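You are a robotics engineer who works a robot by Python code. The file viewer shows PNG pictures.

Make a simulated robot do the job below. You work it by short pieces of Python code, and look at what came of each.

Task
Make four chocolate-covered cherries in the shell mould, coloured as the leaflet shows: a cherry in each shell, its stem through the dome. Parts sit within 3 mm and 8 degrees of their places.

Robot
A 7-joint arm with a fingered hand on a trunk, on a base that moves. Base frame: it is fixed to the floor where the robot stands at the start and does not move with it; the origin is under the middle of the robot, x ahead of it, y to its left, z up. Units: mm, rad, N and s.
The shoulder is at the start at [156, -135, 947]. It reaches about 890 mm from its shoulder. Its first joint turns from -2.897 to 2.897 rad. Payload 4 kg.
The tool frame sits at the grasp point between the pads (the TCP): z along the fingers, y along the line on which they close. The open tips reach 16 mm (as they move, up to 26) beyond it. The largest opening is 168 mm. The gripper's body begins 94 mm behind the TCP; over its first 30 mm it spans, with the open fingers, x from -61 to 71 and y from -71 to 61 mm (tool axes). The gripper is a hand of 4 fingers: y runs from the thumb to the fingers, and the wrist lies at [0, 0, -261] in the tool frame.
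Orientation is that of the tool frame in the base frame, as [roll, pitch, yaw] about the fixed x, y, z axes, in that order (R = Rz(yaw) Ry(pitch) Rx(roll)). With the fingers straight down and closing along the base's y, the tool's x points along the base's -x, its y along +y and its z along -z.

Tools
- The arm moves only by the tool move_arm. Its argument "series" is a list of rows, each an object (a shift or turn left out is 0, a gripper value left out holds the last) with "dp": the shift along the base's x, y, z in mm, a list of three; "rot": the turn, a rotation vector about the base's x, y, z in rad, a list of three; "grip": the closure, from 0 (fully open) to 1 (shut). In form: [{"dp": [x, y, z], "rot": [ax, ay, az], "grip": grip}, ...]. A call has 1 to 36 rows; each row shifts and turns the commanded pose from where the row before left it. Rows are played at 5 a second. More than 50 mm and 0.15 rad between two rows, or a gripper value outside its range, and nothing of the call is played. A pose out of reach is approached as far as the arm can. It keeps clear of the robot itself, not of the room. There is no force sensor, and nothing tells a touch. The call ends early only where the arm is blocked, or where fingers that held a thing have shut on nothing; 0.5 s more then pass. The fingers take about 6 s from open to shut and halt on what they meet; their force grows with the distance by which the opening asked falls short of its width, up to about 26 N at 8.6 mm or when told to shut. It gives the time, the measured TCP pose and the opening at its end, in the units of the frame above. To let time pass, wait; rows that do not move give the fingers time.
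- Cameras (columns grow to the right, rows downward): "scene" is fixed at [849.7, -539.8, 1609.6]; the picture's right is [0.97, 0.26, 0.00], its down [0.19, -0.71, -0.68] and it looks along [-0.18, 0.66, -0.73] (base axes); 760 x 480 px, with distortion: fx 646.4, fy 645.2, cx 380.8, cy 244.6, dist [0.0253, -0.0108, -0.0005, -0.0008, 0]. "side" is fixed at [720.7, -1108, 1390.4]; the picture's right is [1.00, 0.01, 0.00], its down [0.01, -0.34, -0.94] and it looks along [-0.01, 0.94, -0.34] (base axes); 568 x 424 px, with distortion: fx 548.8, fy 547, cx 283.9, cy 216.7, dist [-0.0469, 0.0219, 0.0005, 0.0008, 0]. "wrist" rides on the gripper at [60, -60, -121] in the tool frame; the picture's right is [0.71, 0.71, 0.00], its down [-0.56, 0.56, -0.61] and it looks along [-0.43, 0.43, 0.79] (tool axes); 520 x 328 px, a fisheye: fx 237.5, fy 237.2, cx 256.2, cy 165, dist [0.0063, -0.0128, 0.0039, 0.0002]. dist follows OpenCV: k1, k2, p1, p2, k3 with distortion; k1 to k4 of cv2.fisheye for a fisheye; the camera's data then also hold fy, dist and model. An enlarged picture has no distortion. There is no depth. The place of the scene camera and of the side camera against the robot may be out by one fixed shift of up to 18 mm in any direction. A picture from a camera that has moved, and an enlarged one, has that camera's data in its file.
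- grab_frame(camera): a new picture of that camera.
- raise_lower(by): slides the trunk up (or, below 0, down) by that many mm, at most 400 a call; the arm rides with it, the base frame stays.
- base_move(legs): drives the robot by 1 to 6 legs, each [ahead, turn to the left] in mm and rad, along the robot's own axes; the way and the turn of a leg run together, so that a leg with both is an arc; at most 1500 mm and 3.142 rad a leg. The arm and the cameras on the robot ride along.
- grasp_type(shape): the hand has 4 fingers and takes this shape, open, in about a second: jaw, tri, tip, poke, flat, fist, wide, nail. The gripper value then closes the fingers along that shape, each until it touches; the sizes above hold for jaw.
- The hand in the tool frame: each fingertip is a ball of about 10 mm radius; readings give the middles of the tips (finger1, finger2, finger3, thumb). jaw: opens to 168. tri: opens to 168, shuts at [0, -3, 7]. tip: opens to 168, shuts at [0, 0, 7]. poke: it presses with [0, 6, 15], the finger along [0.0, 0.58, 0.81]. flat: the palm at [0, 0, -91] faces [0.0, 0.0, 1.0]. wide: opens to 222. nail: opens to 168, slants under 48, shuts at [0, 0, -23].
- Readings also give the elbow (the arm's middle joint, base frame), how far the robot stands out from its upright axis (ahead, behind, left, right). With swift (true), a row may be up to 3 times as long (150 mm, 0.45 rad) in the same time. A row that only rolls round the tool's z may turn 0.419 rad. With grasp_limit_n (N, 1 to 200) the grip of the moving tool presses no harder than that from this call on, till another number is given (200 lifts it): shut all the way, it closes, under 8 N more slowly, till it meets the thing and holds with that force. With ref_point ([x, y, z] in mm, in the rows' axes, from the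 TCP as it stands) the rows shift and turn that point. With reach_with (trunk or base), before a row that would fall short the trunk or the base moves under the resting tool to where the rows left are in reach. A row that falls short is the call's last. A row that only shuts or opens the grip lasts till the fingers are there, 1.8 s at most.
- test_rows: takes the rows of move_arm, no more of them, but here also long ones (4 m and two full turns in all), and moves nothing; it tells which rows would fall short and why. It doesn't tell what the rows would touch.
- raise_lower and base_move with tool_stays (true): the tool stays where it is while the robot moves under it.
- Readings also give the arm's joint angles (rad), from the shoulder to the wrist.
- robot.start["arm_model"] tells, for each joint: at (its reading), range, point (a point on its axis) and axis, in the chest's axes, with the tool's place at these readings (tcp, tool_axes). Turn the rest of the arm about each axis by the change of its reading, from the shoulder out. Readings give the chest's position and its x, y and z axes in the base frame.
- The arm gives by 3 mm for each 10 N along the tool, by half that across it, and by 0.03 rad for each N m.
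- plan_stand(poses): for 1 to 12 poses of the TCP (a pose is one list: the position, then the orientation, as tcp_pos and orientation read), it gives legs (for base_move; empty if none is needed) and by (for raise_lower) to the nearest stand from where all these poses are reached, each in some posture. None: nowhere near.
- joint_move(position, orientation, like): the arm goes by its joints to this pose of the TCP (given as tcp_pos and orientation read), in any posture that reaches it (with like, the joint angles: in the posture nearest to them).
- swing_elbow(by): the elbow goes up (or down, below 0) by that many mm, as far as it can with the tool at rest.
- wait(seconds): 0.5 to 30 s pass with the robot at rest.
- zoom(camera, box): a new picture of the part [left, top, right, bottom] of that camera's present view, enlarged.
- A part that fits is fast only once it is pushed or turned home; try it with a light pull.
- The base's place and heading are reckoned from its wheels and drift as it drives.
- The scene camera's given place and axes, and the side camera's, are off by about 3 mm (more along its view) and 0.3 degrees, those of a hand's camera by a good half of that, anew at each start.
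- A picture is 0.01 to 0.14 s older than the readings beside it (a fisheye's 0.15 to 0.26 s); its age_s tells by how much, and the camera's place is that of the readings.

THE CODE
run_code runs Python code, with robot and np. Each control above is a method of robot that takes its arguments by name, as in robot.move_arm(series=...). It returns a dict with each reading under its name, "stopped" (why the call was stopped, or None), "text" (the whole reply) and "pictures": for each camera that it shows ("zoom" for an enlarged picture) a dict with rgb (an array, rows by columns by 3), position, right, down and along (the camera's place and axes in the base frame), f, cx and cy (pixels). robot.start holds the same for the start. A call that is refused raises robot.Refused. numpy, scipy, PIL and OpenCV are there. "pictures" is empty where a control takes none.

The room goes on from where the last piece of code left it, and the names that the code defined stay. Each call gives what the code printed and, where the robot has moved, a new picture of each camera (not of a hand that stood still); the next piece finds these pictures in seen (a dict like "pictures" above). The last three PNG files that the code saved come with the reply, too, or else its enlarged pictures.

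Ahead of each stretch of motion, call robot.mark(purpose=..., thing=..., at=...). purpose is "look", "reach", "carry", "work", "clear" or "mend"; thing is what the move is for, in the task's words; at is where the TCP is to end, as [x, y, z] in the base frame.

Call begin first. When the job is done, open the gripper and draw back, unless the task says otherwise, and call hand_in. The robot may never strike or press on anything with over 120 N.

Request:
begin()

```text
The code runs in /workdir/runs/start0.
t: 0.0
tcp_pos: [445.3, -216.2, 1064.9]
orientation: [3.142, 0.0, 3.141]
width: 168.1
shape: jaw
fingertips: [[93.6, -0.1, 7.3], [0.3, 92.8, 6.7], [-92.4, 0.3, 7.3], [0.3, -93.0, 6.8]]
joint angles: [0.953, -0.517, -0.031, 1.602, -0.71, 1.571, -1.299]
elbow: [180.9, -147.2, 1290.1]
trunk travel left (down, up): [-511.0, 79.0]
robot x, y, heading: [3.2, -2.9, -0.002]
stands out: [550.0, 255.0, 267.0, 322.0]
chest position: [-0.5, -0.8, 1026.1]
chest axes: [[1.0, 0.0, 0.0], [0.0, 1.0, 0.0], [0.0, 0.0, 1.0]]
at 0 s; pictures: scene, wrist, side
```

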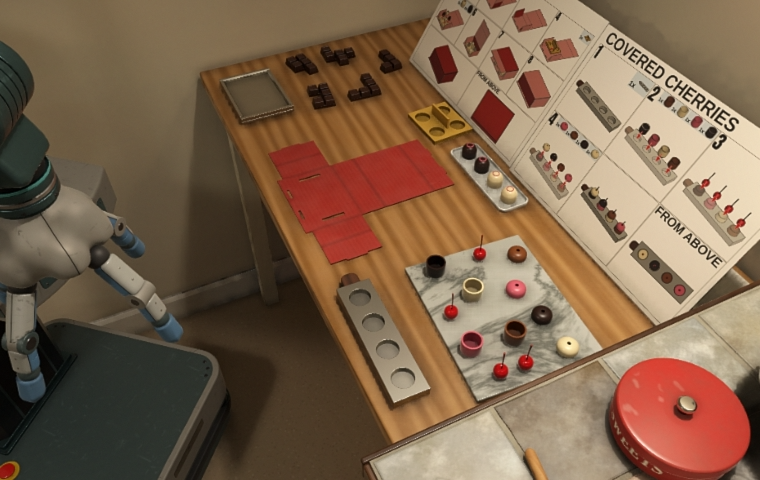

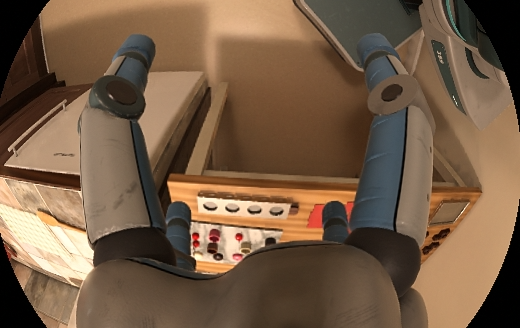

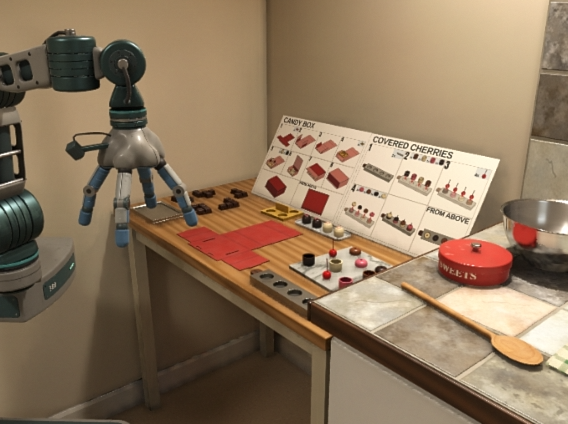

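```python
from PIL import Image
def save(p,name):
    Image.fromarray(np.asarray(p['rgb']).astype('uint8')).save(name)
def zoom(cam,box,name=None):
    r=robot.zoom(camera=cam,box=box)
    p=r['pictures']['zoom']
    if name: save(p,name)
    return p
print(robot.start.keys())
print(robot.start['arm_model'])
z1=zoom('scene',[520,20,760,320],'a.png')
z2=zoom('scene',[390,220,610,410],'b.png')
z3=zoom('scene',[320,260,470,420],'c.png')
print({k:v for k,v in z1.items() if k!='rgb'}, z1['rgb'].shape)
```

```text
dict_keys(['stopped', 'text', 't', 'tcp_pos', 'orientation', 'width', 'shape', 'fingertips', 'joint angles', 'elbow', 'trunk travel left (down, up)', 'robot x, y, heading', 'stands out', 'chest position', 'chest axes', 'pictures', 'arm_model'])
{'at': [0.95382, -0.51574, -0.03124, 1.60204, -0.70965, 1.5708, -1.29922], 'range': [[-2.86234, 2.86234], [-2.35619, 2.35619], [-1.46608, 2.05949], [0.03491, 2.56563], [-1.46608, 1.46608], [-2.00713, 2.00713], [-3.00197, 3.00197]], 'point': [[60.0, 0.0, -159.7], [156.0, -135.4, -79.7], [156.0, -135.4, 0.1], [181.2, -147.1, 263.3], [372.7, -236.8, 299.3], [444.9, -216.7, 299.3], [444.9, -216.7, 229.3]], 'axis': [[0.0, 0.0, -1.0], [0.0, 0.0, -1.0], [0.4241, 0.9056, 0.0], [0.4241, 0.9056, 0.0], [0.0, 0.0, -1.0], [-0.2683, 0.9633, 0.0], [0.0, 0.0, -1.0]], 'slides': [False, False, False, False, False, False, False], 'tcp': [444.9, -216.7, 38.5], 'tool_axes': [[-1.0, 0.0, 0.0], [0.0, 1.0, 0.0], [0.0, 0.0, -1.0]]}
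{'position': array([ 849.7, -539.8, 1609.6]), 'right': array([0.9664, 0.2569, 0.    ]), 'down': array([ 0.1876, -0.7058, -0.6831]), 'along': array([-0.1755,  0.6602, -0.7303]), 'f': 1033.8, 'cx': 139.0, 'cy': 358.3, 'age_s': 0.04} (479, 760, 3)
at 0 s; pictures: a.png, b.png, c.png
```

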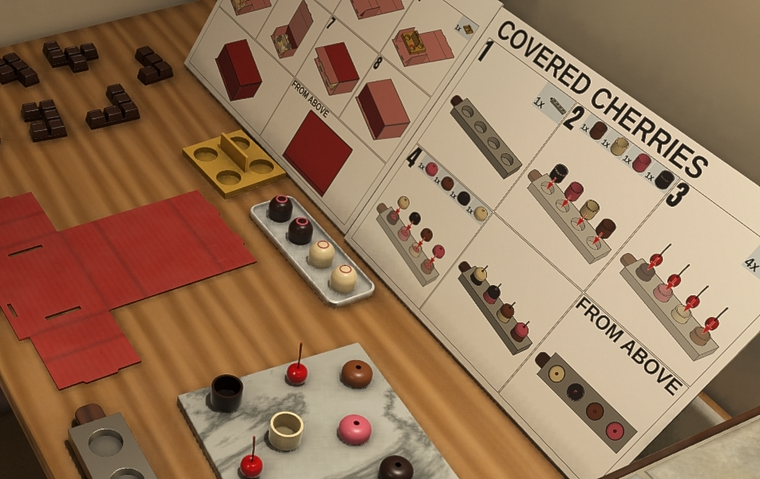

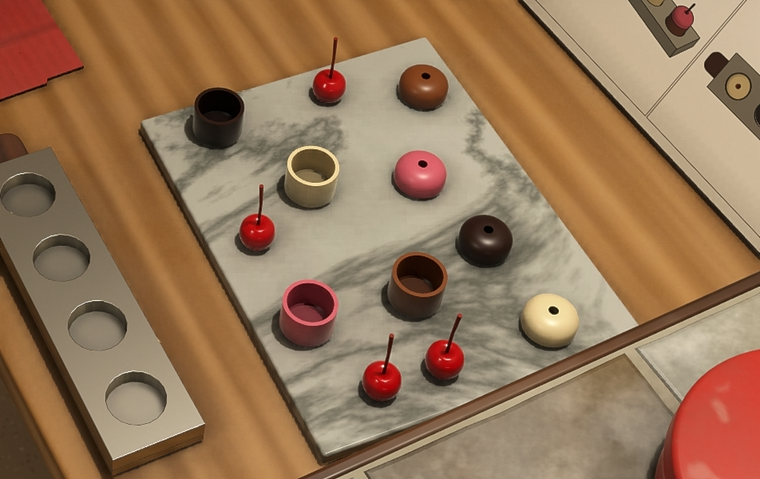

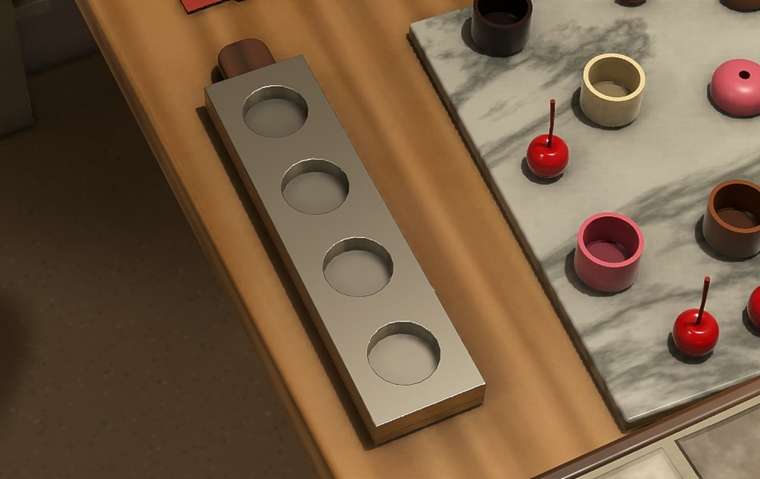

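```python
z1=zoom('scene',[600,85,740,190],'a.png')
z2=zoom('scene',[510,105,650,205],'b.png')
z3=zoom('scene',[570,175,730,310],'c.png')
```

```text
at 0 s; pictures: a.png, b.png, c.png
```

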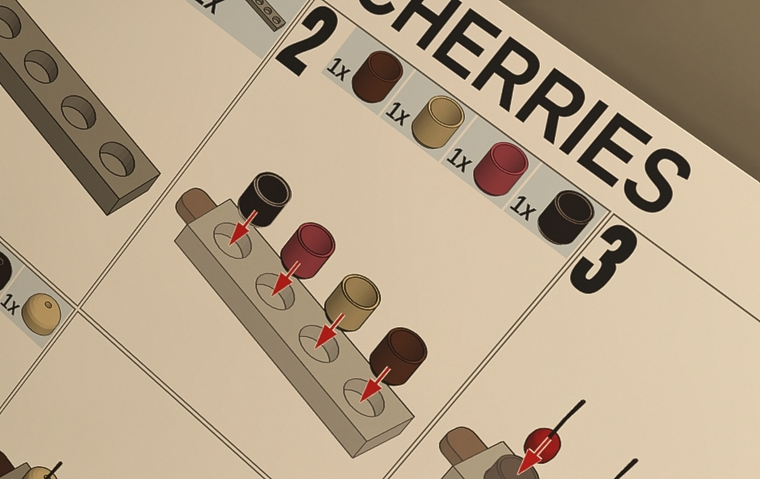

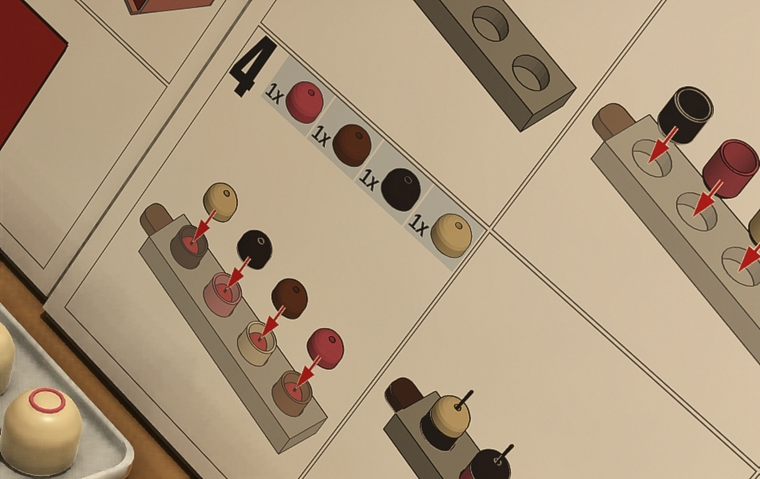

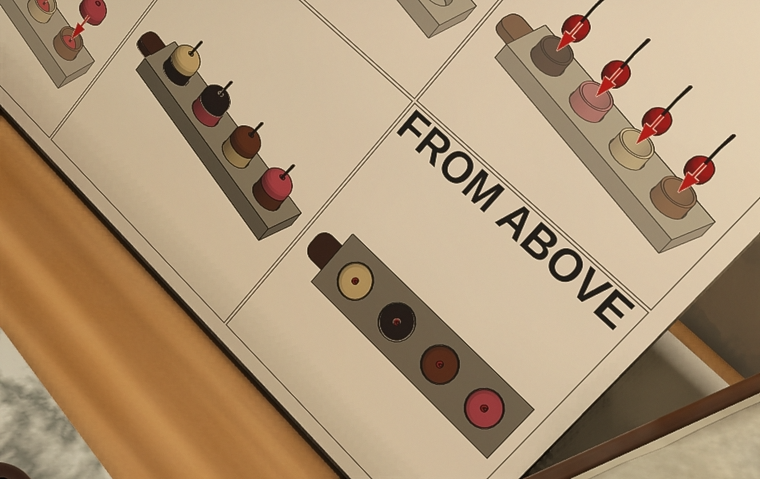

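```python
s1=zoom('side',[330,135,510,255],'a.png')
s2=zoom('side',[280,235,400,305],'b.png')
s3=zoom('side',[235,255,335,325],'c.png')
```

```text
at 0 s; pictures: a.png, b.png, c.png
```

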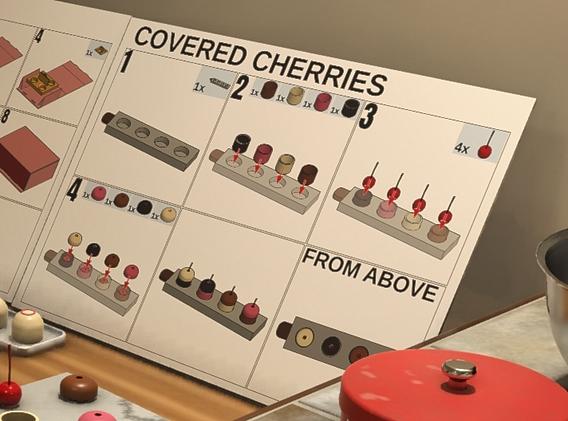

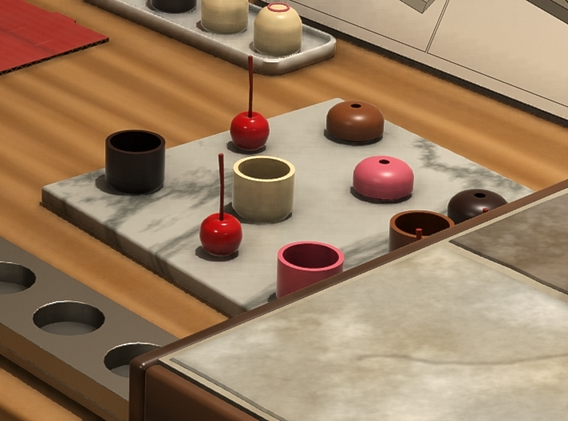

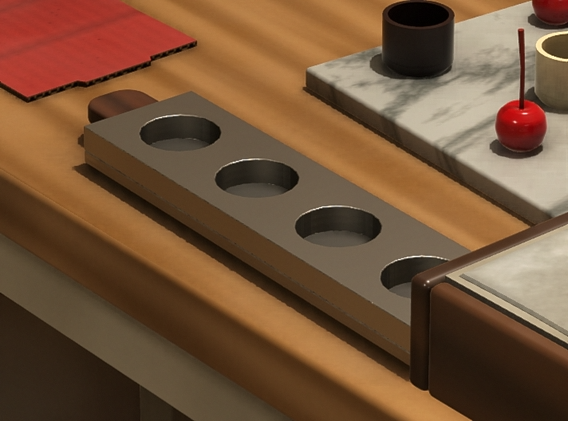

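```python
import cv2
from scipy.spatial.transform import Rotation as Rot
def ray(p,u,v):
    if 'dist' in p and p.get('dist') is not None:
        K=np.array([[p['f'],0,p['cx']],[0,p.get('fy',p['f']),p['cy']],[0,0,1.]])
        d=np.array(p['dist'],float)
        pt=np.array([[[u,v]]],float)
        if 'fish' in str(p.get('model','')):
            x,y=cv2.fisheye.undistortPoints(pt,K,d)[0,0]
        else:
            x,y=cv2.undistortPoints(pt,K,d)[0,0]
    else:
        x=(u-p['cx'])/p['f']; y=(v-p['cy'])/p.get('fy',p['f'])
    d=x*np.array(p['right'])+y*np.array(p['down'])+np.array(p['along'])
    return np.array(p['position'],float), d/np.linalg.norm(d)
def proj(p,X):
    X=np.atleast_2d(np.array(X,float))-np.array(p['position'])
    c=np.stack([X@np.array(p['right']),X@np.array(p['down']),X@np.array(p['along'])],1)
    if 'dist' in p and p.get('dist') is not None:
        K=np.array([[p['f'],0,p['cx']],[0,p.get('fy',p['f']),p['cy']],[0,0,1.]])
        d=np.array(p['dist'],float)
        if 'fish' in str(p.get('model','')):
            o=cv2.fisheye.projectPoints(c[None],np.zeros(3),np.zeros(3),K,d)[0][0]
        else:
            o=cv2.projectPoints(c,np.zeros(3),np.zeros(3),K,d)[0][:,0]
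        return o
    return np.stack([p['cx']+p['f']*c[:,0]/c[:,2],p['cy']+p.get('fy',p['f'])*c[:,1]/c[:,2]],1)
def tri(*rs):
    A=np.zeros((3,3));b=np.zeros(3)
    for o,d in rs:
        M=np.eye(3)-np.outer(d,d);A+=M;b+=M@o
    X=np.linalg.solve(A,b)
    e=[np.linalg.norm(np.cross(X-o,d)) for o,d in rs]
    return X,e
def onz(p,u,v,z):
    o,d=ray(p,u,v); return o+d*(z-o[2])/d[2]
np.set_printoptions(precision=2,suppress=True,linewidth=150)
zA=zoom('scene',[390,220,610,410]); zB=zoom('scene',[320,260,470,420])
for n,a,b in [('darkshell',(219,104),(135,141)),('whiteshell',(312,165),(264,168)),('pinkshell',(310,302),(310,255)),('milkshell',(419,274),(421,223)),
  ('ch1',(329,86),(250,131)),('ch1top',(335,39),(250,56)),('ch2',(257,232),(220,234)),('ch2top',(261,185),(221,154)),
  ('milkdome',(426,75),(356,105)),('pinkdome',(422,163),(384,161)),('darkdome',(488,229),(479,195)),('slabc',(141,121),(42,187)),('slabc2',(426,38),(338,98)),('ch3top',(391,335),(419,230)),('ch4top',(460,315),(486,210))]:
    print(n,*tri(ray(zA,*a),ray(s2,*b)))
for n,a,b in [('h1',(275,111),(180,133)),('h2',(315,186),(257,178)),('h3',(357,266),(338,226)),('c1',(206,87),(84,126)),('c2',(304,55),(193,91))]:
    print(n,*tri(ray(zB,*a),ray(s3,*b)))
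for k,p in robot.start['pictures'].items(): print(k,{a:b for a,b in p.items() if a!='rgb'})
```

```text
darkshell [761.11 147.13 834.49] [np.float64(2.932574943931516), np.float64(2.9325749439311717)]
whiteshell [826.49 112.17 835.11] [np.float64(2.967612591840174), np.float64(2.967612591840316)]
pinkshell [841.43  11.44 835.37] [np.float64(2.486439559260169), np.float64(2.486439559260479)]
milkshell [899.23  47.14 835.35] [np.float64(2.3660934507321065), np.float64(2.3660934507322082)]
ch1 [825.64 194.27 819.78] [np.float64(2.77067747947999), np.float64(2.7706774794798013)]
ch1top [824.41 194.08 864.07] [np.float64(2.6440195509648237), np.float64(2.644019550964653)]
ch2 [801.92  64.14 820.6 ] [np.float64(2.457440994217504), np.float64(2.4574409942172863)]
ch2top [800.96  65.18 863.98] [np.float64(2.8397048256024395), np.float64(2.8397048256025017)]
milkdome [885.39 213.26 827.33] [np.float64(2.5955967754085782), np.float64(2.595596775408479)]
pinkdome [891.77 137.67 827.74] [np.float64(2.7243324466094214), np.float64(2.72433244660939)]
darkdome [935.75  96.97 827.31] [np.float64(2.3240571365969114), np.float64(2.3240571365968505)]
slabc [712.19 141.06 810.34] [np.float64(2.850636988971749), np.float64(2.850636988971939)]
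slabc2 [881.79 264.94 809.52] [np.float64(2.235887817476287), np.float64(2.2358878174764345)]
ch3top [887.92 -18.64 863.44] [np.float64(2.629483243551837), np.float64(2.6294832435518605)]
ch4top [922.68   4.59 862.76] [np.float64(2.49147289302823), np.float64(2.4914728930284)]
h1 [660.37  56.57 820.1 ] [np.float64(2.9405137708351354), np.float64(2.940513770835258)]
h2 [693.14  15.59 820.32] [np.float64(2.9373070690170966), np.float64(2.9373070690174097)]
h3 [725.5  -25.31 820.46] [np.float64(2.9628128466708477), np.float64(2.962812846671094)]
c1 [620.46  63.   819.81] [np.float64(2.5406507557207956), np.float64(2.5406507557208045)]
c2 [664.4   97.19 819.95] [np.float64(2.647785033513512), np.float64(2.6477850335133977)]
scene {'position': array([ 849.7, -539.8, 1609.6]), 'right': array([0.97, 0.26, 0.  ]), 'down': array([ 0.19, -0.71, -0.68]), 'along': array([-0.18,  0.66, -0.73]), 'f': 646.4, 'cx': 380.8, 'cy': 244.6, 'fy': 645.2, 'dist': array([ 0.03, -0.01, -0.  , -0.  ,  0.  ]), 'model': 'radial', 'age_s': 0.04}
wrist {'position': array([ 384.9, -276.5, 1187.2]), 'right': array([-0.71,  0.71,  0.  ]), 'down': array([0.56, 0.56, 0.61]), 'along': array([ 0.43,  0.43, -0.79]), 'f': 237.5, 'cx': 256.2, 'cy': 165.0, 'fy': 237.2, 'dist': array([ 0.01, -0.01,  0.  ,  0.  ]), 'model': 'fisheye', 'age_s': 0.182}
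side {'position': array([  720.7, -1108. ,  1390.4]), 'right': array([1.  , 0.01, 0.  ]), 'down': array([ 0.01, -0.34, -0.94]), 'along': array([-0.01,  0.94, -0.34]), 'f': 548.8, 'cx': 283.9, 'cy': 216.7, 'fy': 547.0, 'dist': array([-0.05,  0.02,  0.  ,  0.  ,  0.  ]), 'model': 'radial', 'age_s': 0.024}
at 0 s; pictures: 011_zoom.png, 012_zoom.png
```

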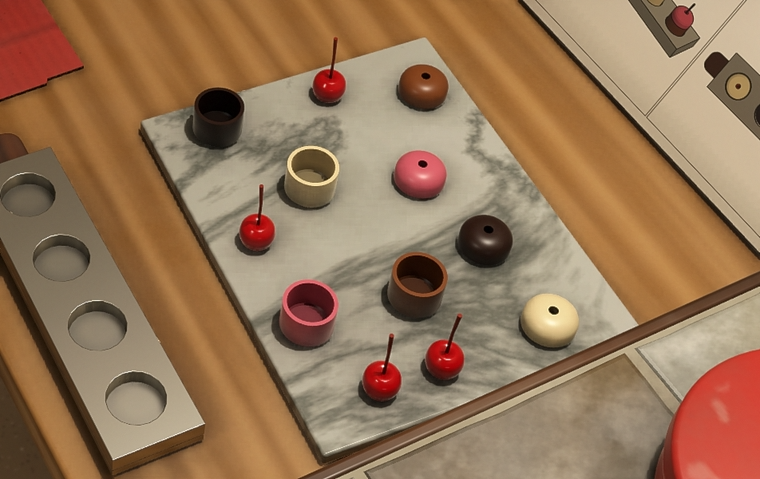

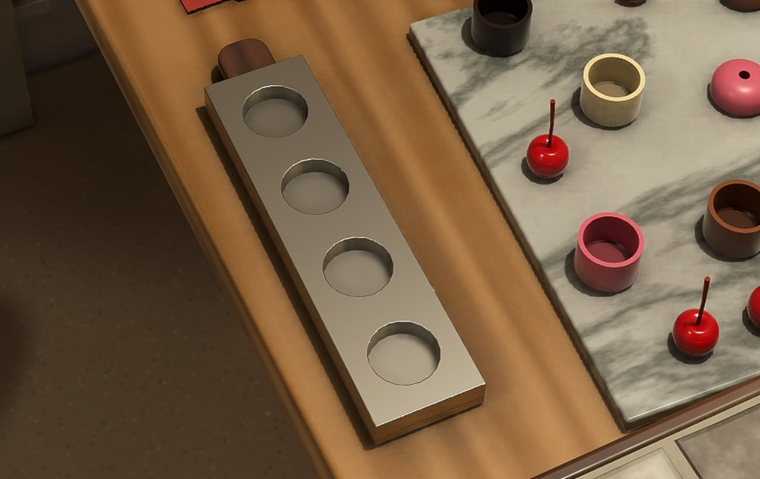

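```python
w0=zoom('wrist',[180,185,300,265],'a.png')
hs=zoom('scene',[0,210,220,410],'b.png')
hd=zoom('side',[60,150,210,260],'c.png')
print({k:v for k,v in w0.items() if k!='rgb'})
```

```text
{'position': array([ 384.9, -276.5, 1187.2]), 'right': array([-0.71,  0.71,  0.  ]), 'down': array([0.56, 0.56, 0.61]), 'along': array([ 0.43,  0.43, -0.79]), 'f': 940.2, 'cx': 333.1, 'cy': 1.1, 'age_s': 0.182}
at 0 s; pictures: a.png, b.png, c.png
```

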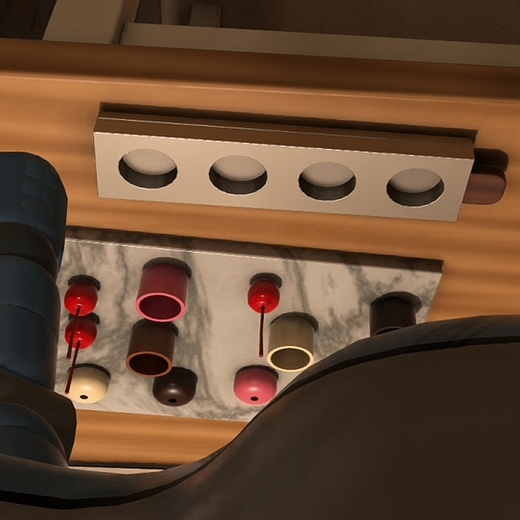

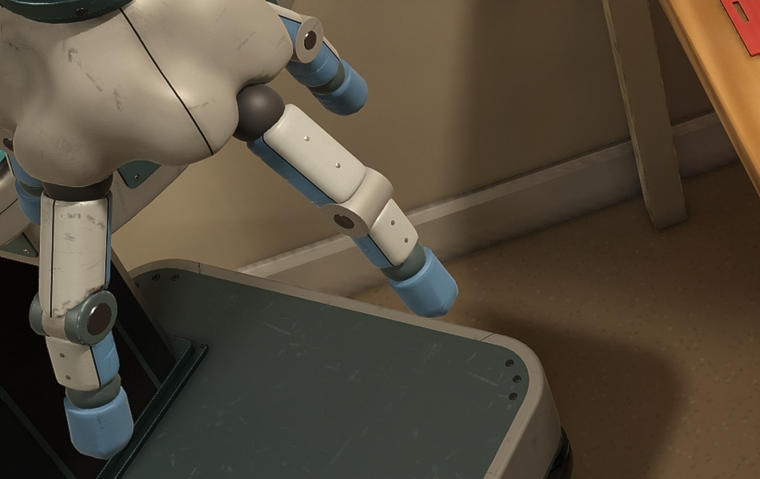

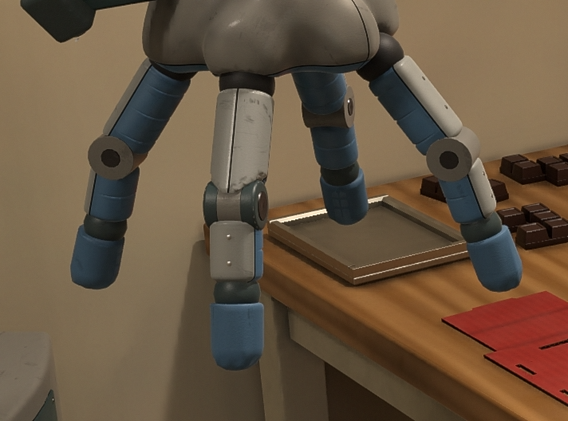

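```python
from PIL import ImageDraw
def overlay(p,pts,name,r=3,scale=1,lines=None):
    im=Image.fromarray(np.asarray(p['rgb']).astype('uint8'))
    if scale!=1: im=im.resize((int(im.width*scale),int(im.height*scale)),Image.BICUBIC)
    d=ImageDraw.Draw(im)
    if pts is not None and len(pts):
        for u,v in (proj(p,pts)+.5)*scale-.5:
            d.line([u-r,v,u+r,v],fill=(0,255,0));d.line([u,v-r,u,v+r],fill=(0,255,0))
    for L in (lines or []):
        q=(proj(p,L)+.5)*scale-.5
        d.line([tuple(x) for x in q],fill=(0,255,255))
    im.save(name)
def Rof(r): return Rot.from_euler('xyz',r['orientation']).as_matrix()
def tips(r): return np.array(r['tcp_pos'])+np.array(r['fingertips'])@Rof(r).T
T=tips(robot.start);print(T)
overlay(hs,T,'a.png');overlay(hd,T,'b.png')
for n,a,b,c in [('h1',(275,111),(180,133),(415,187)),('h2',(315,186),(257,178),(327,181)),('h3',(357,266),(338,226),(237,175)),('c1',(206,87),(84,126),(473,159)),('c2',(304,55),(193,91),(457,221))]:
    print(n,tri(ray(zB,*a),ray(s3,*b))[0],*tri(ray(zB,*a),ray(w0,*c)),*tri(ray(s3,*b),ray(w0,*c)))
S=robot.start['pictures']
print('counter corner',tri(ray(S['scene'],363,460),ray(S['side'],310,302)))
for u,v in [(363,460),(480,405),(600,352),(759,282)]:
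    print('counter',onz(S['scene'],u,v,900),onz(S['scene'],u,v,910))
for u,v in [(201,73),(300,265),(388,443)]:
    print('table',onz(S['scene'],u,v,800))
print('leaflet top', tri(ray(S['scene'],609,24),ray(S['side'],371,133)))
print('leaflet bot', onz(S['scene'],513,170,800),onz(S['scene'],655,325,800))
```

```text
[[ 351.7  -216.25 1057.6 ]
 [ 445.05 -123.4  1058.16]
 [ 537.7  -215.96 1057.6 ]
 [ 444.94 -309.2  1058.14]]
h1 [660.37  56.57 820.1 ] [655.4   63.82 812.31] [np.float64(0.2882451973296055), np.float64(0.28824519732979065)] [660.76  69.97 809.59] [np.float64(3.0676826390726024), np.float64(3.0676826390724607)]
h2 [693.14  15.59 820.32] [688.51  22.55 812.54] [np.float64(0.4522965450988436), np.float64(0.45229654509880934)] [694.02  27.98 810.19] [np.float64(3.002063821642), np.float64(3.0020638216418325)]
h3 [725.5  -25.31 820.46] [721.37 -19.36 813.54] [np.float64(0.4676771023685729), np.float64(0.467677102368439)] [726.96 -14.73 811.3 ] [np.float64(2.771133463073972), np.float64(2.7711334630740785)]
c1 [620.46  63.   819.81] [615.51  69.98 812.03] [np.float64(0.112767026202139), np.float64(0.11276702620215377)] [619.92  75.3  810.  ] [np.float64(3.0976234260378583), np.float64(3.0976234260377202)]
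c2 [664.4   97.19 819.95] [659.22 106.72 810.54] [np.float64(0.7737298386142354), np.float64(0.773729838614116)] [664.51 113.86 808.16] [np.float64(3.098316435334568), np.float64(3.098316435334832)]
counter corner (array([ 751.57, -236.81,  913.62]), [np.float64(3.223789038017909), np.float64(3.223789038017745)])
counter [ 746.38 -230.09  900.  ] [ 747.83 -234.45  910.  ]
counter [ 864.85 -126.32  900.  ] [ 864.64 -132.14  910.  ]
counter [1003.28  -10.06  900.  ] [1001.11  -17.53  910.  ]
counter [1216.07  168.96  900.  ] [1210.91  158.97  910.  ]
table [123.62 603.59 800.  ]
table [537.13 112.5  800.  ]
table [ 757.45 -155.29  800.  ]
leaflet top (array([ 959.79,  541.64, 1065.69]), [np.float64(0.5807993129495737), np.float64(0.5807993129493164)])
leaflet bot [850.07 447.22 800.  ] [1104.33  136.66  800.  ]
at 0 s; pictures: a.png, b.png
```

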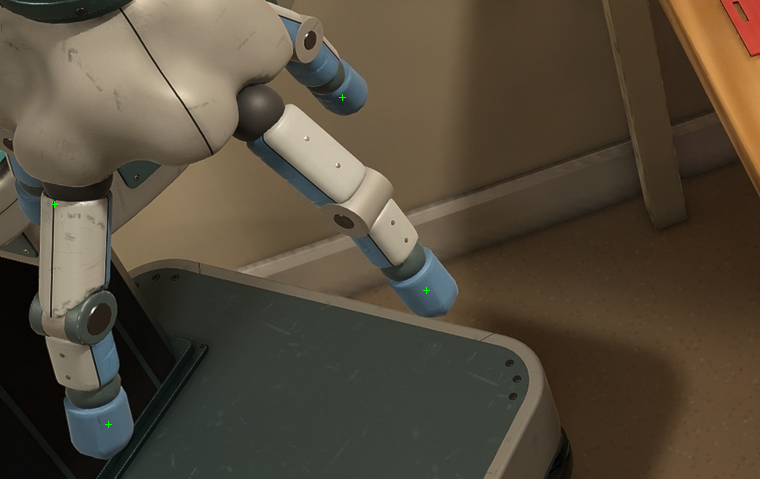

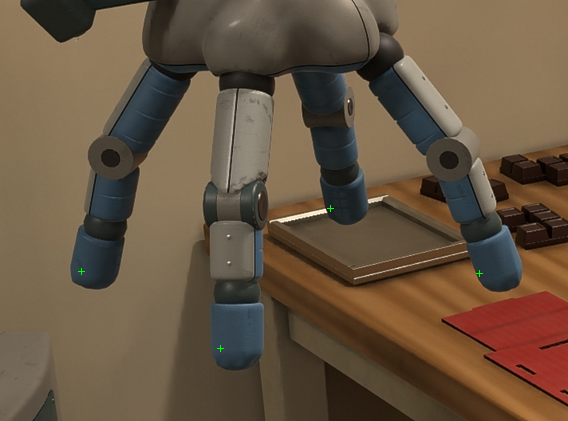

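```python
print('white dome',onz(zA,554,310,827.5),'h4',onz(zB,403,352,820.4))
def ori(deg): return [np.pi,0,float((np.pi+np.radians(deg)+np.pi)%(2*np.pi)-np.pi)]
P=[[660,60,820],[758,-62,820],[885,217,815],[975,35,815],[761,150,820],[660,60,920],[975,35,900],[885,217,900]]
poses=[p+ori(-5) for p in P]+[[825,197,850]+ori(40),[923,8,850]+ori(40),[660,60,850]+ori(40),[758,-62,850]+ori(40)]
r=robot.plan_stand(poses=poses);print(r['text'])
def zat(cam,X,half,name=None,p=None):
    p=p or robot.start['pictures'][cam]
    u,v=proj(p,X)[0]
    H,W=p['rgb'].shape[:2]
    hv=half if cam=='wrist' else half*H/W
    return zoom(cam,[int(round(u-half)),int(round(v-hv)),int(round(u+half)),int(round(v+hv))],name)
q1=zat('side',[812,85,835],30,'a.png')
q2=zat('side',[860,190,835],36,'b.png')
q3=zat('scene',[915,10,835],50,'c.png')
print(q1['f'],q2['f'],q3['f'])
```

```text
white dome [975.52  48.32 827.5 ] h4 [755.34 -65.26 820.4 ]
legs: [[300.0, 0.0], [0.0, 0.524]]
by: 0.0
5106.6 4320.9 4911.0
at 0 s; pictures: scene, wrist, side, a.png, b.png, c.png
```

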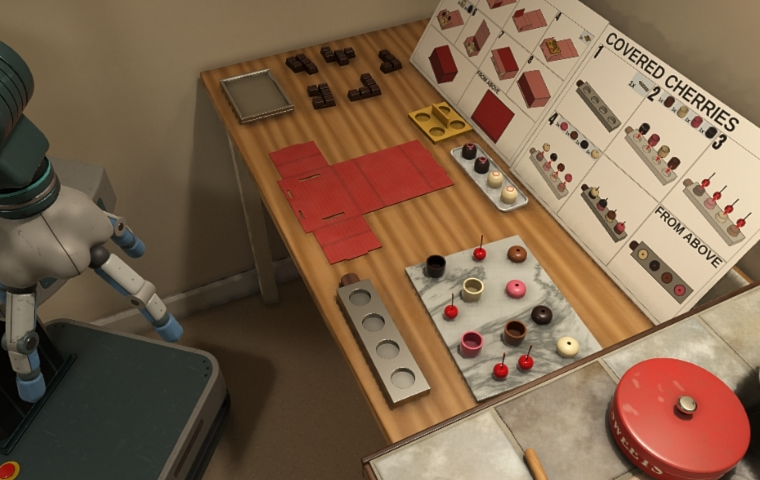

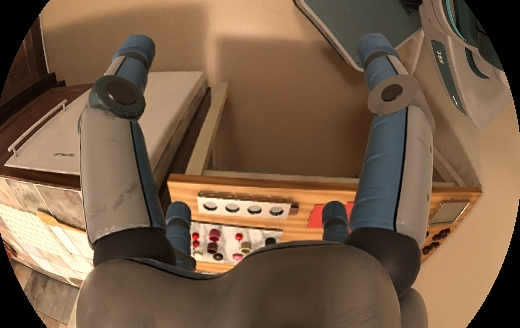

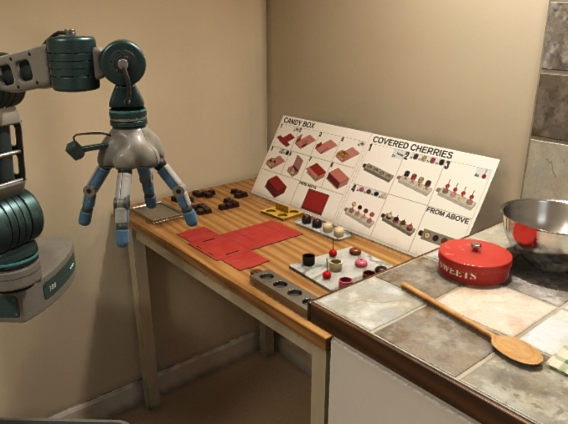

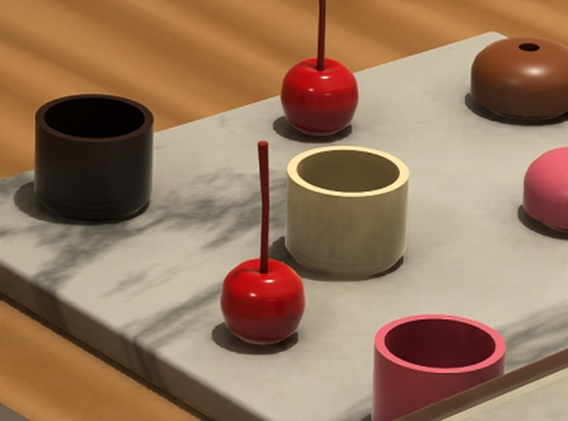

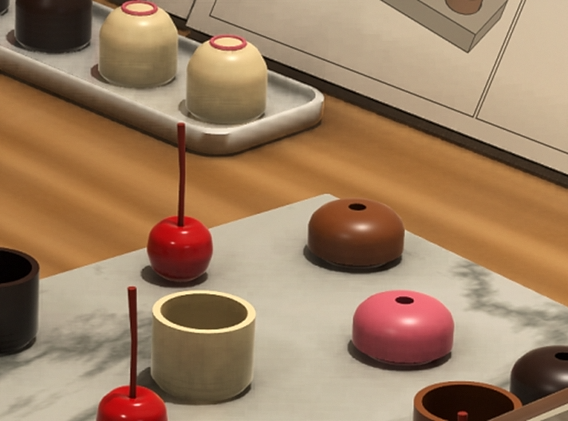

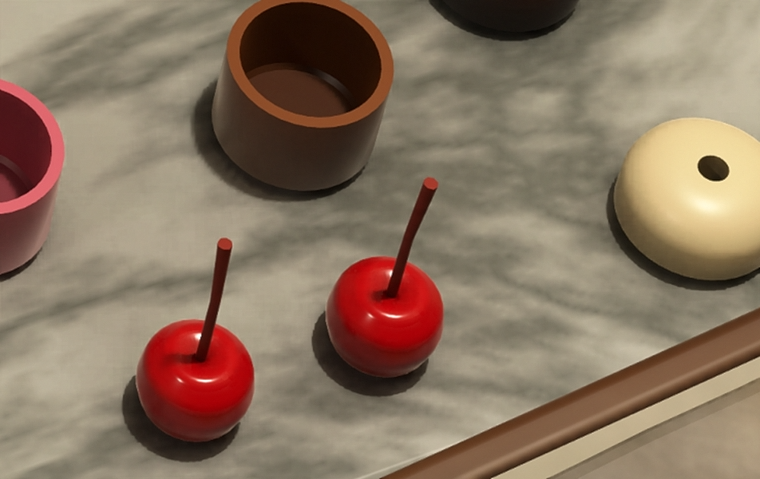

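```python
q1=zoom('side',[0,150,200,350],'a.png')
q2=zoom('wrist',[290,0,520,200],'b.png')
q3=zoom('scene',[0,120,300,480],'c.png')
def circ(c,r,n=48):
    t=np.linspace(0,2*np.pi,n+1);return np.array(c)+np.stack([r*np.cos(t),r*np.sin(t),0*t],1)
L=[circ([60,0,866],100),circ([60,0,866],160),circ([156,-135,947],50)]
overlay(q1,[[60,0,866],[156,-135,947]],'a.png',lines=L)
overlay(q2,[[60,0,866],[156,-135,947]],'b.png',lines=L)
overlay(q3,[[60,0,866],[156,-135,947]],'c.png',lines=L)
```

```text
at 0 s; pictures: a.png, b.png, c.png
```

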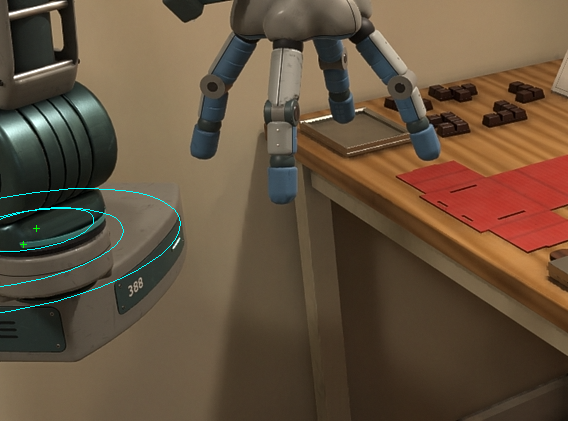

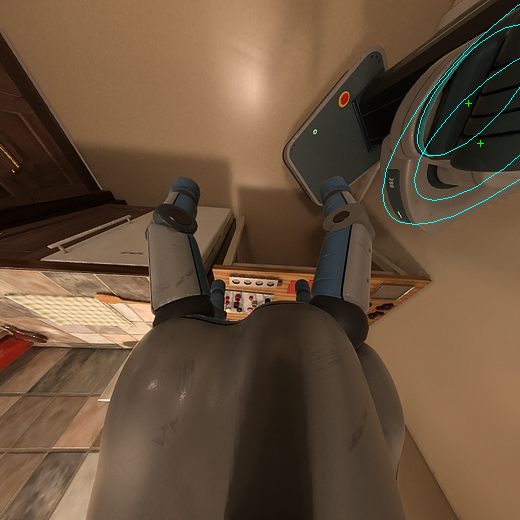

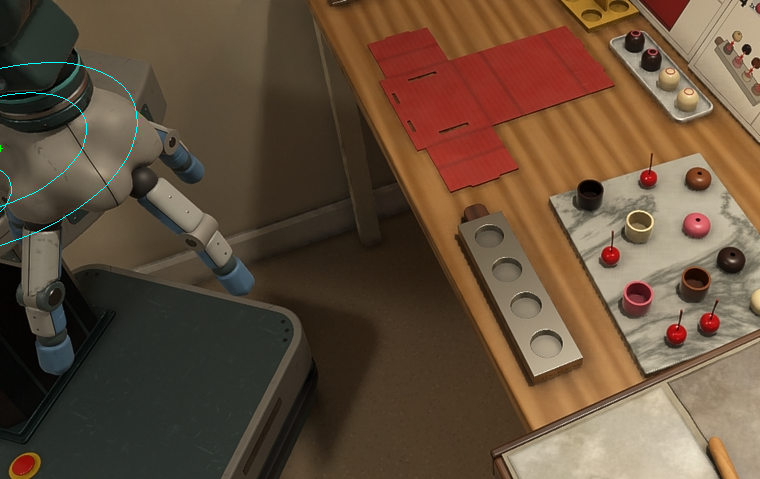

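```python
print('chest LF top',tri(ray(q3,152,59),ray(q1,178,186)),tri(ray(q3,152,59),ray(q1,178,186),ray(q2,436,227)))
print('388',tri(ray(q1,135,287),ray(q2,393,182)))
print('light',tri(ray(q1,177,243),ray(q2,400,215)))
for z in (770,790,810):print('RF bottom',onz(q1,78,361,z))
print('estop',tri(ray(q3,25,465),ray(q2,344,99)))
for z in (280,300):print('base',onz(q3,300,315,z),onz(q3,238,470,z),onz(q2,284,150,z),onz(q2,380,47,z))
print('leg',onz(q2,237,217,0),onz(q2,232,211,0), 'cab',onz(q2,232,209,100))
AM=robot.start['arm_model']
def fk(q,allp=False):
    Rm=np.eye(3);t=np.zeros(3);pts=[]
    for i in range(7):
        p=np.array(AM['point'][i]);a=np.array(AM['axis'][i])
        pts.append(Rm@p+t)
        Ri=Rot.from_rotvec(a/np.linalg.norm(a)*(q[i]-AM['at'][i])).as_matrix()
        t=t+Rm@(p-Ri@p);Rm=Rm@Ri
    P=Rm@np.array(AM['tcp'])+t;Rt=Rm@np.array(AM['tool_axes']).T
    return (P,Rt,pts) if allp else (P,Rt)
```

```text
chest LF top (array([144.76, 204.52, 854.9 ]), [np.float64(4.737290002327501), np.float64(4.737290002327547)]) (array([133.18, 204.2 , 849.15]), [np.float64(6.981549546125818), np.float64(14.153628774988842), np.float64(19.645451414431797)])
388 (array([176.16, -15.39, 825.23]), [np.float64(5.651390807150949), np.float64(5.651390807150977)])
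light (array([178.58,  98.22, 823.66]), [np.float64(5.144094343470363), np.float64(5.144094343470407)])
RF bottom [140.55 -78.46 770.  ]
RF bottom [ 159.25 -111.65  790.  ]
RF bottom [ 177.95 -144.84  810.  ]
estop (array([ -72.51, -168.68,  265.21]), [np.float64(2.1346315611608566), np.float64(2.1346315611608344)])
base [244.12 201.62 280.  ] [271.76 -91.47 280.  ] [ 241.11 -229.19  280.  ] [-221.51 -201.11  280.  ]
base [253.23 190.47 300.  ] [280.45 -98.22 300.  ] [ 244.28 -230.23  300.  ] [-208.14 -202.77  300.  ]
leg [ 820.92 -152.71    0.  ] [ 809.94 -221.38    0.  ] cab [ 760.81 -236.08  100.  ]
at 0 s; pictures: none, as the robot has not moved
```

```python
robot.mark(purpose='reach',thing='dark shell',at=[730,-217,1065])
r=robot.base_move(legs=[[285,0]])
print(r['text']); cur=r
```

```text
t: 2.2
tcp_pos: [726.4, -220.0, 1065.9]
orientation: [-3.14, 0.0, 3.136]
width: 168.1
shape: jaw
fingertips: [[93.6, -0.1, 7.3], [0.3, 92.8, 6.7], [-92.4, 0.3, 7.3], [0.3, -93.0, 6.8]]
joint angles: [0.953, -0.517, -0.031, 1.602, -0.71, 1.571, -1.299]
elbow: [463.0, -146.9, 1289.7]
trunk travel left (down, up): [-511.0, 79.0]
robot x, y, heading: [279.3, 2.6, -0.005]
stands out: [550.0, 255.0, 267.0, 322.0]
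chest position: [282.0, 0.0, 1027.1]
chest axes: [[1.0, -0.0052, -0.0004], [0.0052, 1.0, 0.0001], [0.0004, -0.0001, 1.0]]
at 2 s; pictures: scene, wrist, side
```

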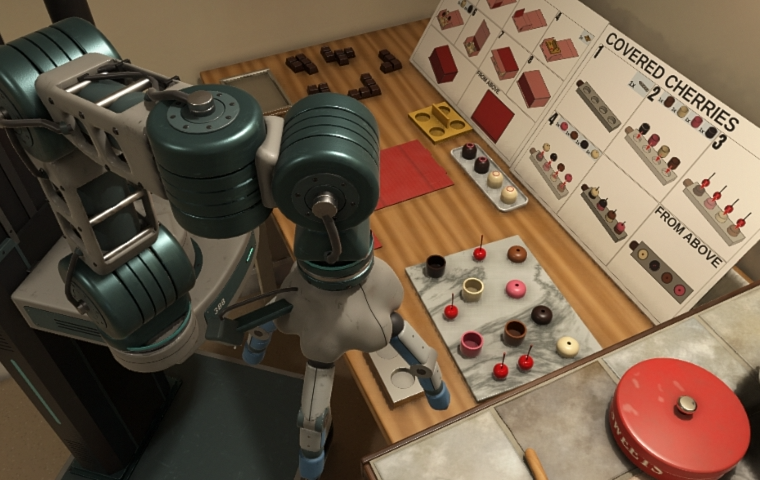

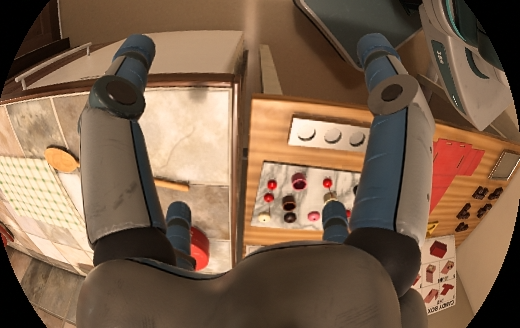

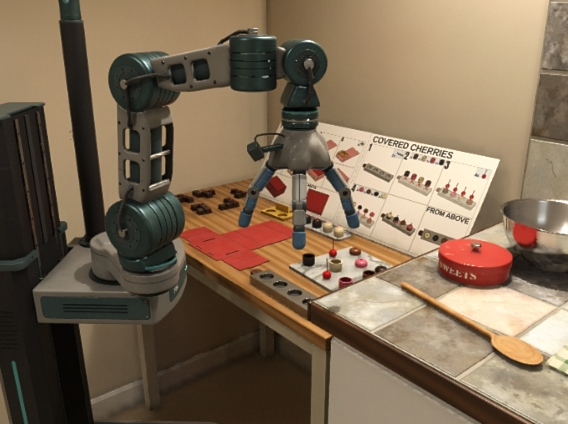

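```python
w1=zoom('wrist',[250,110,372,232],'a.png')
w1b=zoom('wrist',[252,165,322,235],'b.png')
print({k:v for k,v in w1.items() if k!='rgb'})
hd1=zoom('side',[230,150,370,255]);overlay(hd1,tips(cur),'c.png')
hs1=zoom('scene',[230,310,470,480])
cur1=cur
```

```text
{'position': array([ 664.9, -279.3, 1187.7]), 'right': array([-0.7 ,  0.71, -0.  ]), 'down': array([0.56, 0.56, 0.61]), 'along': array([ 0.44,  0.43, -0.79]), 'f': 907.0, 'cx': 24.4, 'cy': 233.0, 'age_s': 0.171}
at 2 s; pictures: a.png, b.png, c.png
```

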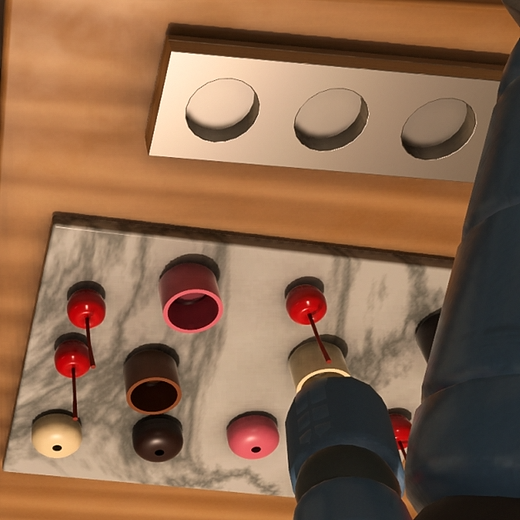

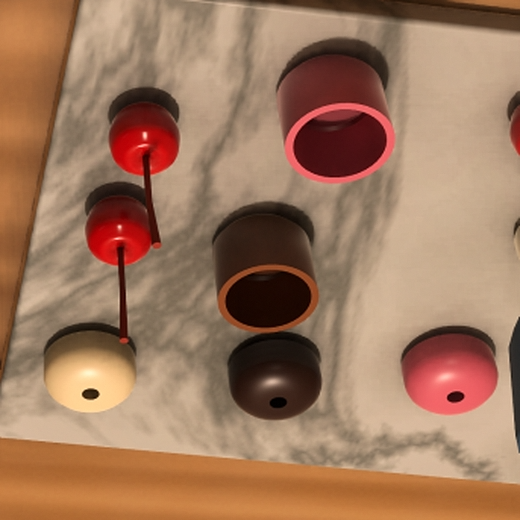

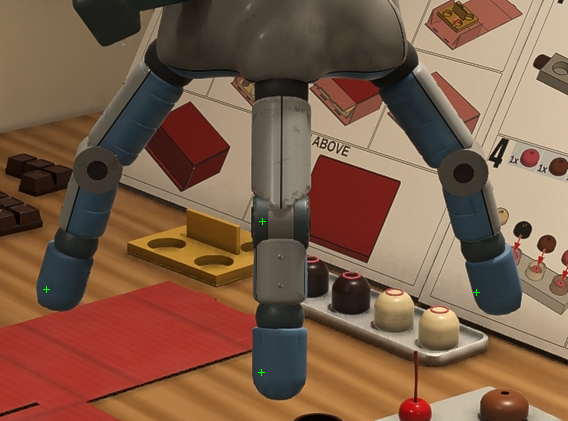

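```python
from scipy.optimize import least_squares
from scipy.ndimage import map_coordinates, gaussian_filter
def edges(p,pts,nrm,w):
    im=p.setdefault('_g',gaussian_filter(np.asarray(p['rgb'],float),(0.8,0.8,0)))
    s=np.arange(-w,w+.01,.25)
    U=pts[:,0,None]+nrm[:,0,None]*s;V=pts[:,1,None]+nrm[:,1,None]*s
    prof=np.stack([map_coordinates(np.sqrt(im[...,c]),[V,U],order=1,mode='nearest') for c in range(3)],-1)
    g=np.linalg.norm(np.gradient(gaussian_filter(prof,(0,2,0)),axis=1),axis=2)
    g=g*np.exp(-.5*(s/(w*1.0))**2)
    k=g.argmax(1)
    H,W=im.shape[:2]
    ok=(pts[:,0]>2)&(pts[:,0]<W-3)&(pts[:,1]>2)&(pts[:,1]<H-3)&(k>0)&(k<len(s)-1)
    return pts+nrm*s[k][:,None],g.max(1),ok
def fitc(p,c,r,ws=(1.5,.8,.5),arc=None,fixr=False):
    c=np.array(c,float)
    t=np.linspace(0,2*np.pi,120,endpoint=False) if arc is None else np.radians(np.concatenate([np.arange(a,b,2.) for a,b in arc]))
    e=np.stack([np.cos(t),np.sin(t),0*t],1)
    for w in ws:
        sc=p['f']/np.linalg.norm(c-p['position'])
        q=proj(p,c+r*e);q2=proj(p,c+r*np.stack([np.cos(t+.01),np.sin(t+.01),0*t],1))
        tg=q2-q;tg/=np.linalg.norm(tg,axis=1)[:,None];n=np.stack([tg[:,1],-tg[:,0]],1)
        E,g,ok=edges(p,q,n,max(w*sc,1.5))
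        def f(x): return ((proj(p,np.array([x[0],x[1],c[2]])+(r if fixr else x[2])*e)-E)*n).sum(1)[ok]
        s=least_squares(f,[c[0],c[1],r],loss='cauchy',f_scale=.5)
        c[:2]=s.x[:2]
        if not fixr:r=s.x[2]
    return c,r,float(np.mean(np.abs(s.fun)<.8))
OBS=[]
def addobs(cam,view,p,name,X=None,uv=None,sig=.15):
    if uv is None: uv=proj(p,X)[0]
    o,d=ray(p,*uv)
    OBS.append(dict(cam=cam,view=view,name=name,o=o,d=d,Rc=np.array([p['right'],p['down'],p['along']]).T,sig=sig))
def cobs(cam,view,p,name,uv,z,r,**k):
    c,rr,ql=fitc(p,onz(p,*uv,z),r,**k);print(cam,view,name,c,round(rr,2),round(ql,2))
    addobs(cam,view,p,name,X=c);return c,rr
for n,uv in dict(h1=(275,111),h2=(315,186),h3=(357,266),h4=(403,352)).items(): cobs('scene',0,zB,n,uv,820.3,17.2)
for n,uv in dict(h1=(180,133),h2=(257,178),h3=(338,226)).items(): cobs('side',0,s3,n,uv,820.3,17.2)
for n,uv in dict(h1=(415,187),h2=(327,181),h3=(237,175),h4=(148,169)).items(): cobs('wrist',0,w0,n,uv,814,17.2)
for n,uv in dict(h2=(438,129),h3=(331,119),h4=(222,110)).items(): cobs('wrist',1,w1,n,uv,814,17.2)
for n,uv in dict(sd=(219,104),sw=(312,165),sp=(310,302),sm=(419,274)).items(): cobs('scene',0,zA,n,uv,835.2,16,ws=(1,.6,.5))
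for n,uv in dict(sd=(135,141),sw=(264,168),sp=(310,255)).items(): cobs('side',0,s2,n,uv,835.2,16,ws=(.6,.5,.5))
for n,uv in dict(sw=(290,358),sp=(160,307),sm=(149,364)).items(): cobs('wrist',0,w0,n,uv,829,16,ws=(1,.6,.5))
for n,uv in dict(sp=(340,143),sm=(269,299)).items(): cobs('wrist',1,w1b,n,uv,829,16,ws=(1,.6,.5))
for n,uv in dict(dm=(426,75),dp=(422,163),dd=(488,229),dw=(554,310)).items(): cobs('scene',0,zA,n,uv,827.5,3.1)
for n,uv in dict(dm=(356,105),dp=(384,161),dd=(479,195)).items(): cobs('side',0,s2,n,uv,827.5,3.1,ws=(.6,.5))
for n,uv in dict(dp=(254,398),dw=(85,397),dd=(172,400)).items(): cobs('wrist',0,w0,n,uv,821.5,3.1,ws=(.6,.5))
for n,uv in dict(dp=(456,397),dw=(91,394),dd=(277,402)).items(): cobs('wrist',1,w1b,n,uv,821.5,3.1,ws=(1,.5))
```

```text
scene 0 h1 [657.43  56.91 820.3 ] 17.05 1.0
scene 0 h2 [690.15  15.96 820.3 ] 17.1 1.0
scene 0 h3 [722.87 -24.92 820.3 ] 17.15 1.0
scene 0 h4 [755.56 -65.8  820.3 ] 17.19 1.0
side 0 h1 [663.18  54.05 820.3 ] 16.56 1.0
side 0 h2 [695.73  13.41 820.3 ] 16.6 1.0
side 0 h3 [728.23 -27.23 820.3 ] 16.63 1.0
wrist 0 h1 [654.5   62.68 814.  ] 16.99 1.0
wrist 0 h2 [687.59  21.88 814.  ] 17.0 1.0
wrist 0 h3 [720.76 -18.94 814.  ] 17.07 1.0
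wrist 0 h4 [753.9  -59.75 814.  ] 17.06 1.0
wrist 1 h2 [686.99  21.09 814.  ] 17.21 1.0
wrist 1 h3 [720.21 -19.74 814.  ] 17.29 1.0
wrist 1 h4 [753.42 -60.57 814.  ] 17.36 1.0
scene 0 sd [758.49 146.21 835.2 ] 15.82 1.0
scene 0 sw [824.05 112.93 835.2 ] 16.0 1.0
scene 0 sp [839.03  12.23 835.2 ] 15.94 1.0
scene 0 sm [897.18  47.98 835.2 ] 15.9 1.0
side 0 sd [763.74 142.75 835.2 ] 15.72 0.99
side 0 sw [829.02 110.25 835.2 ] 15.96 1.0
side 0 sp [843.83   9.9  835.2 ] 15.81 1.0
wrist 0 sw [822.01 119.87 829.  ] 16.16 1.0
wrist 0 sp [837.89  19.07 829.  ] 16.11 1.0
wrist 0 sm [895.38  55.25 829.  ] 15.95 0.99
wrist 1 sp [837.19  18.51 829.  ] 15.99 1.0
wrist 1 sm [895.34  54.86 829.  ] 15.96 1.0
scene 0 dm [882.58 213.26 827.5 ] 2.49 1.0
scene 0 dp [889.39 138.3  827.5 ] 2.55 1.0
scene 0 dd [933.55  97.3  827.5 ] 2.56 1.0
scene 0 dw [975.12  48.18 827.5 ] 2.61 1.0
side 0 dm [887.49 211.04 827.5 ] 2.65 1.0
side 0 dp [894.27 136.51 827.5 ] 2.65 1.0
side 0 dd [938.01  95.81 827.5 ] 2.62 1.0
wrist 0 dp [887.71 145.45 821.5 ] 2.56 1.0
wrist 0 dw [974.22  56.   821.5 ] 2.63 1.0
wrist 0 dd [932.3  104.62 821.5 ] 2.53 1.0
wrist 1 dp [886.97 145.08 821.5 ] 2.81 1.0
wrist 1 dw [973.79  55.36 821.5 ] 2.81 1.0
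wrist 1 dd [931.63 104.28 821.5 ] 2.73 1.0
at 2 s; pictures: none, as the robot has not moved
```

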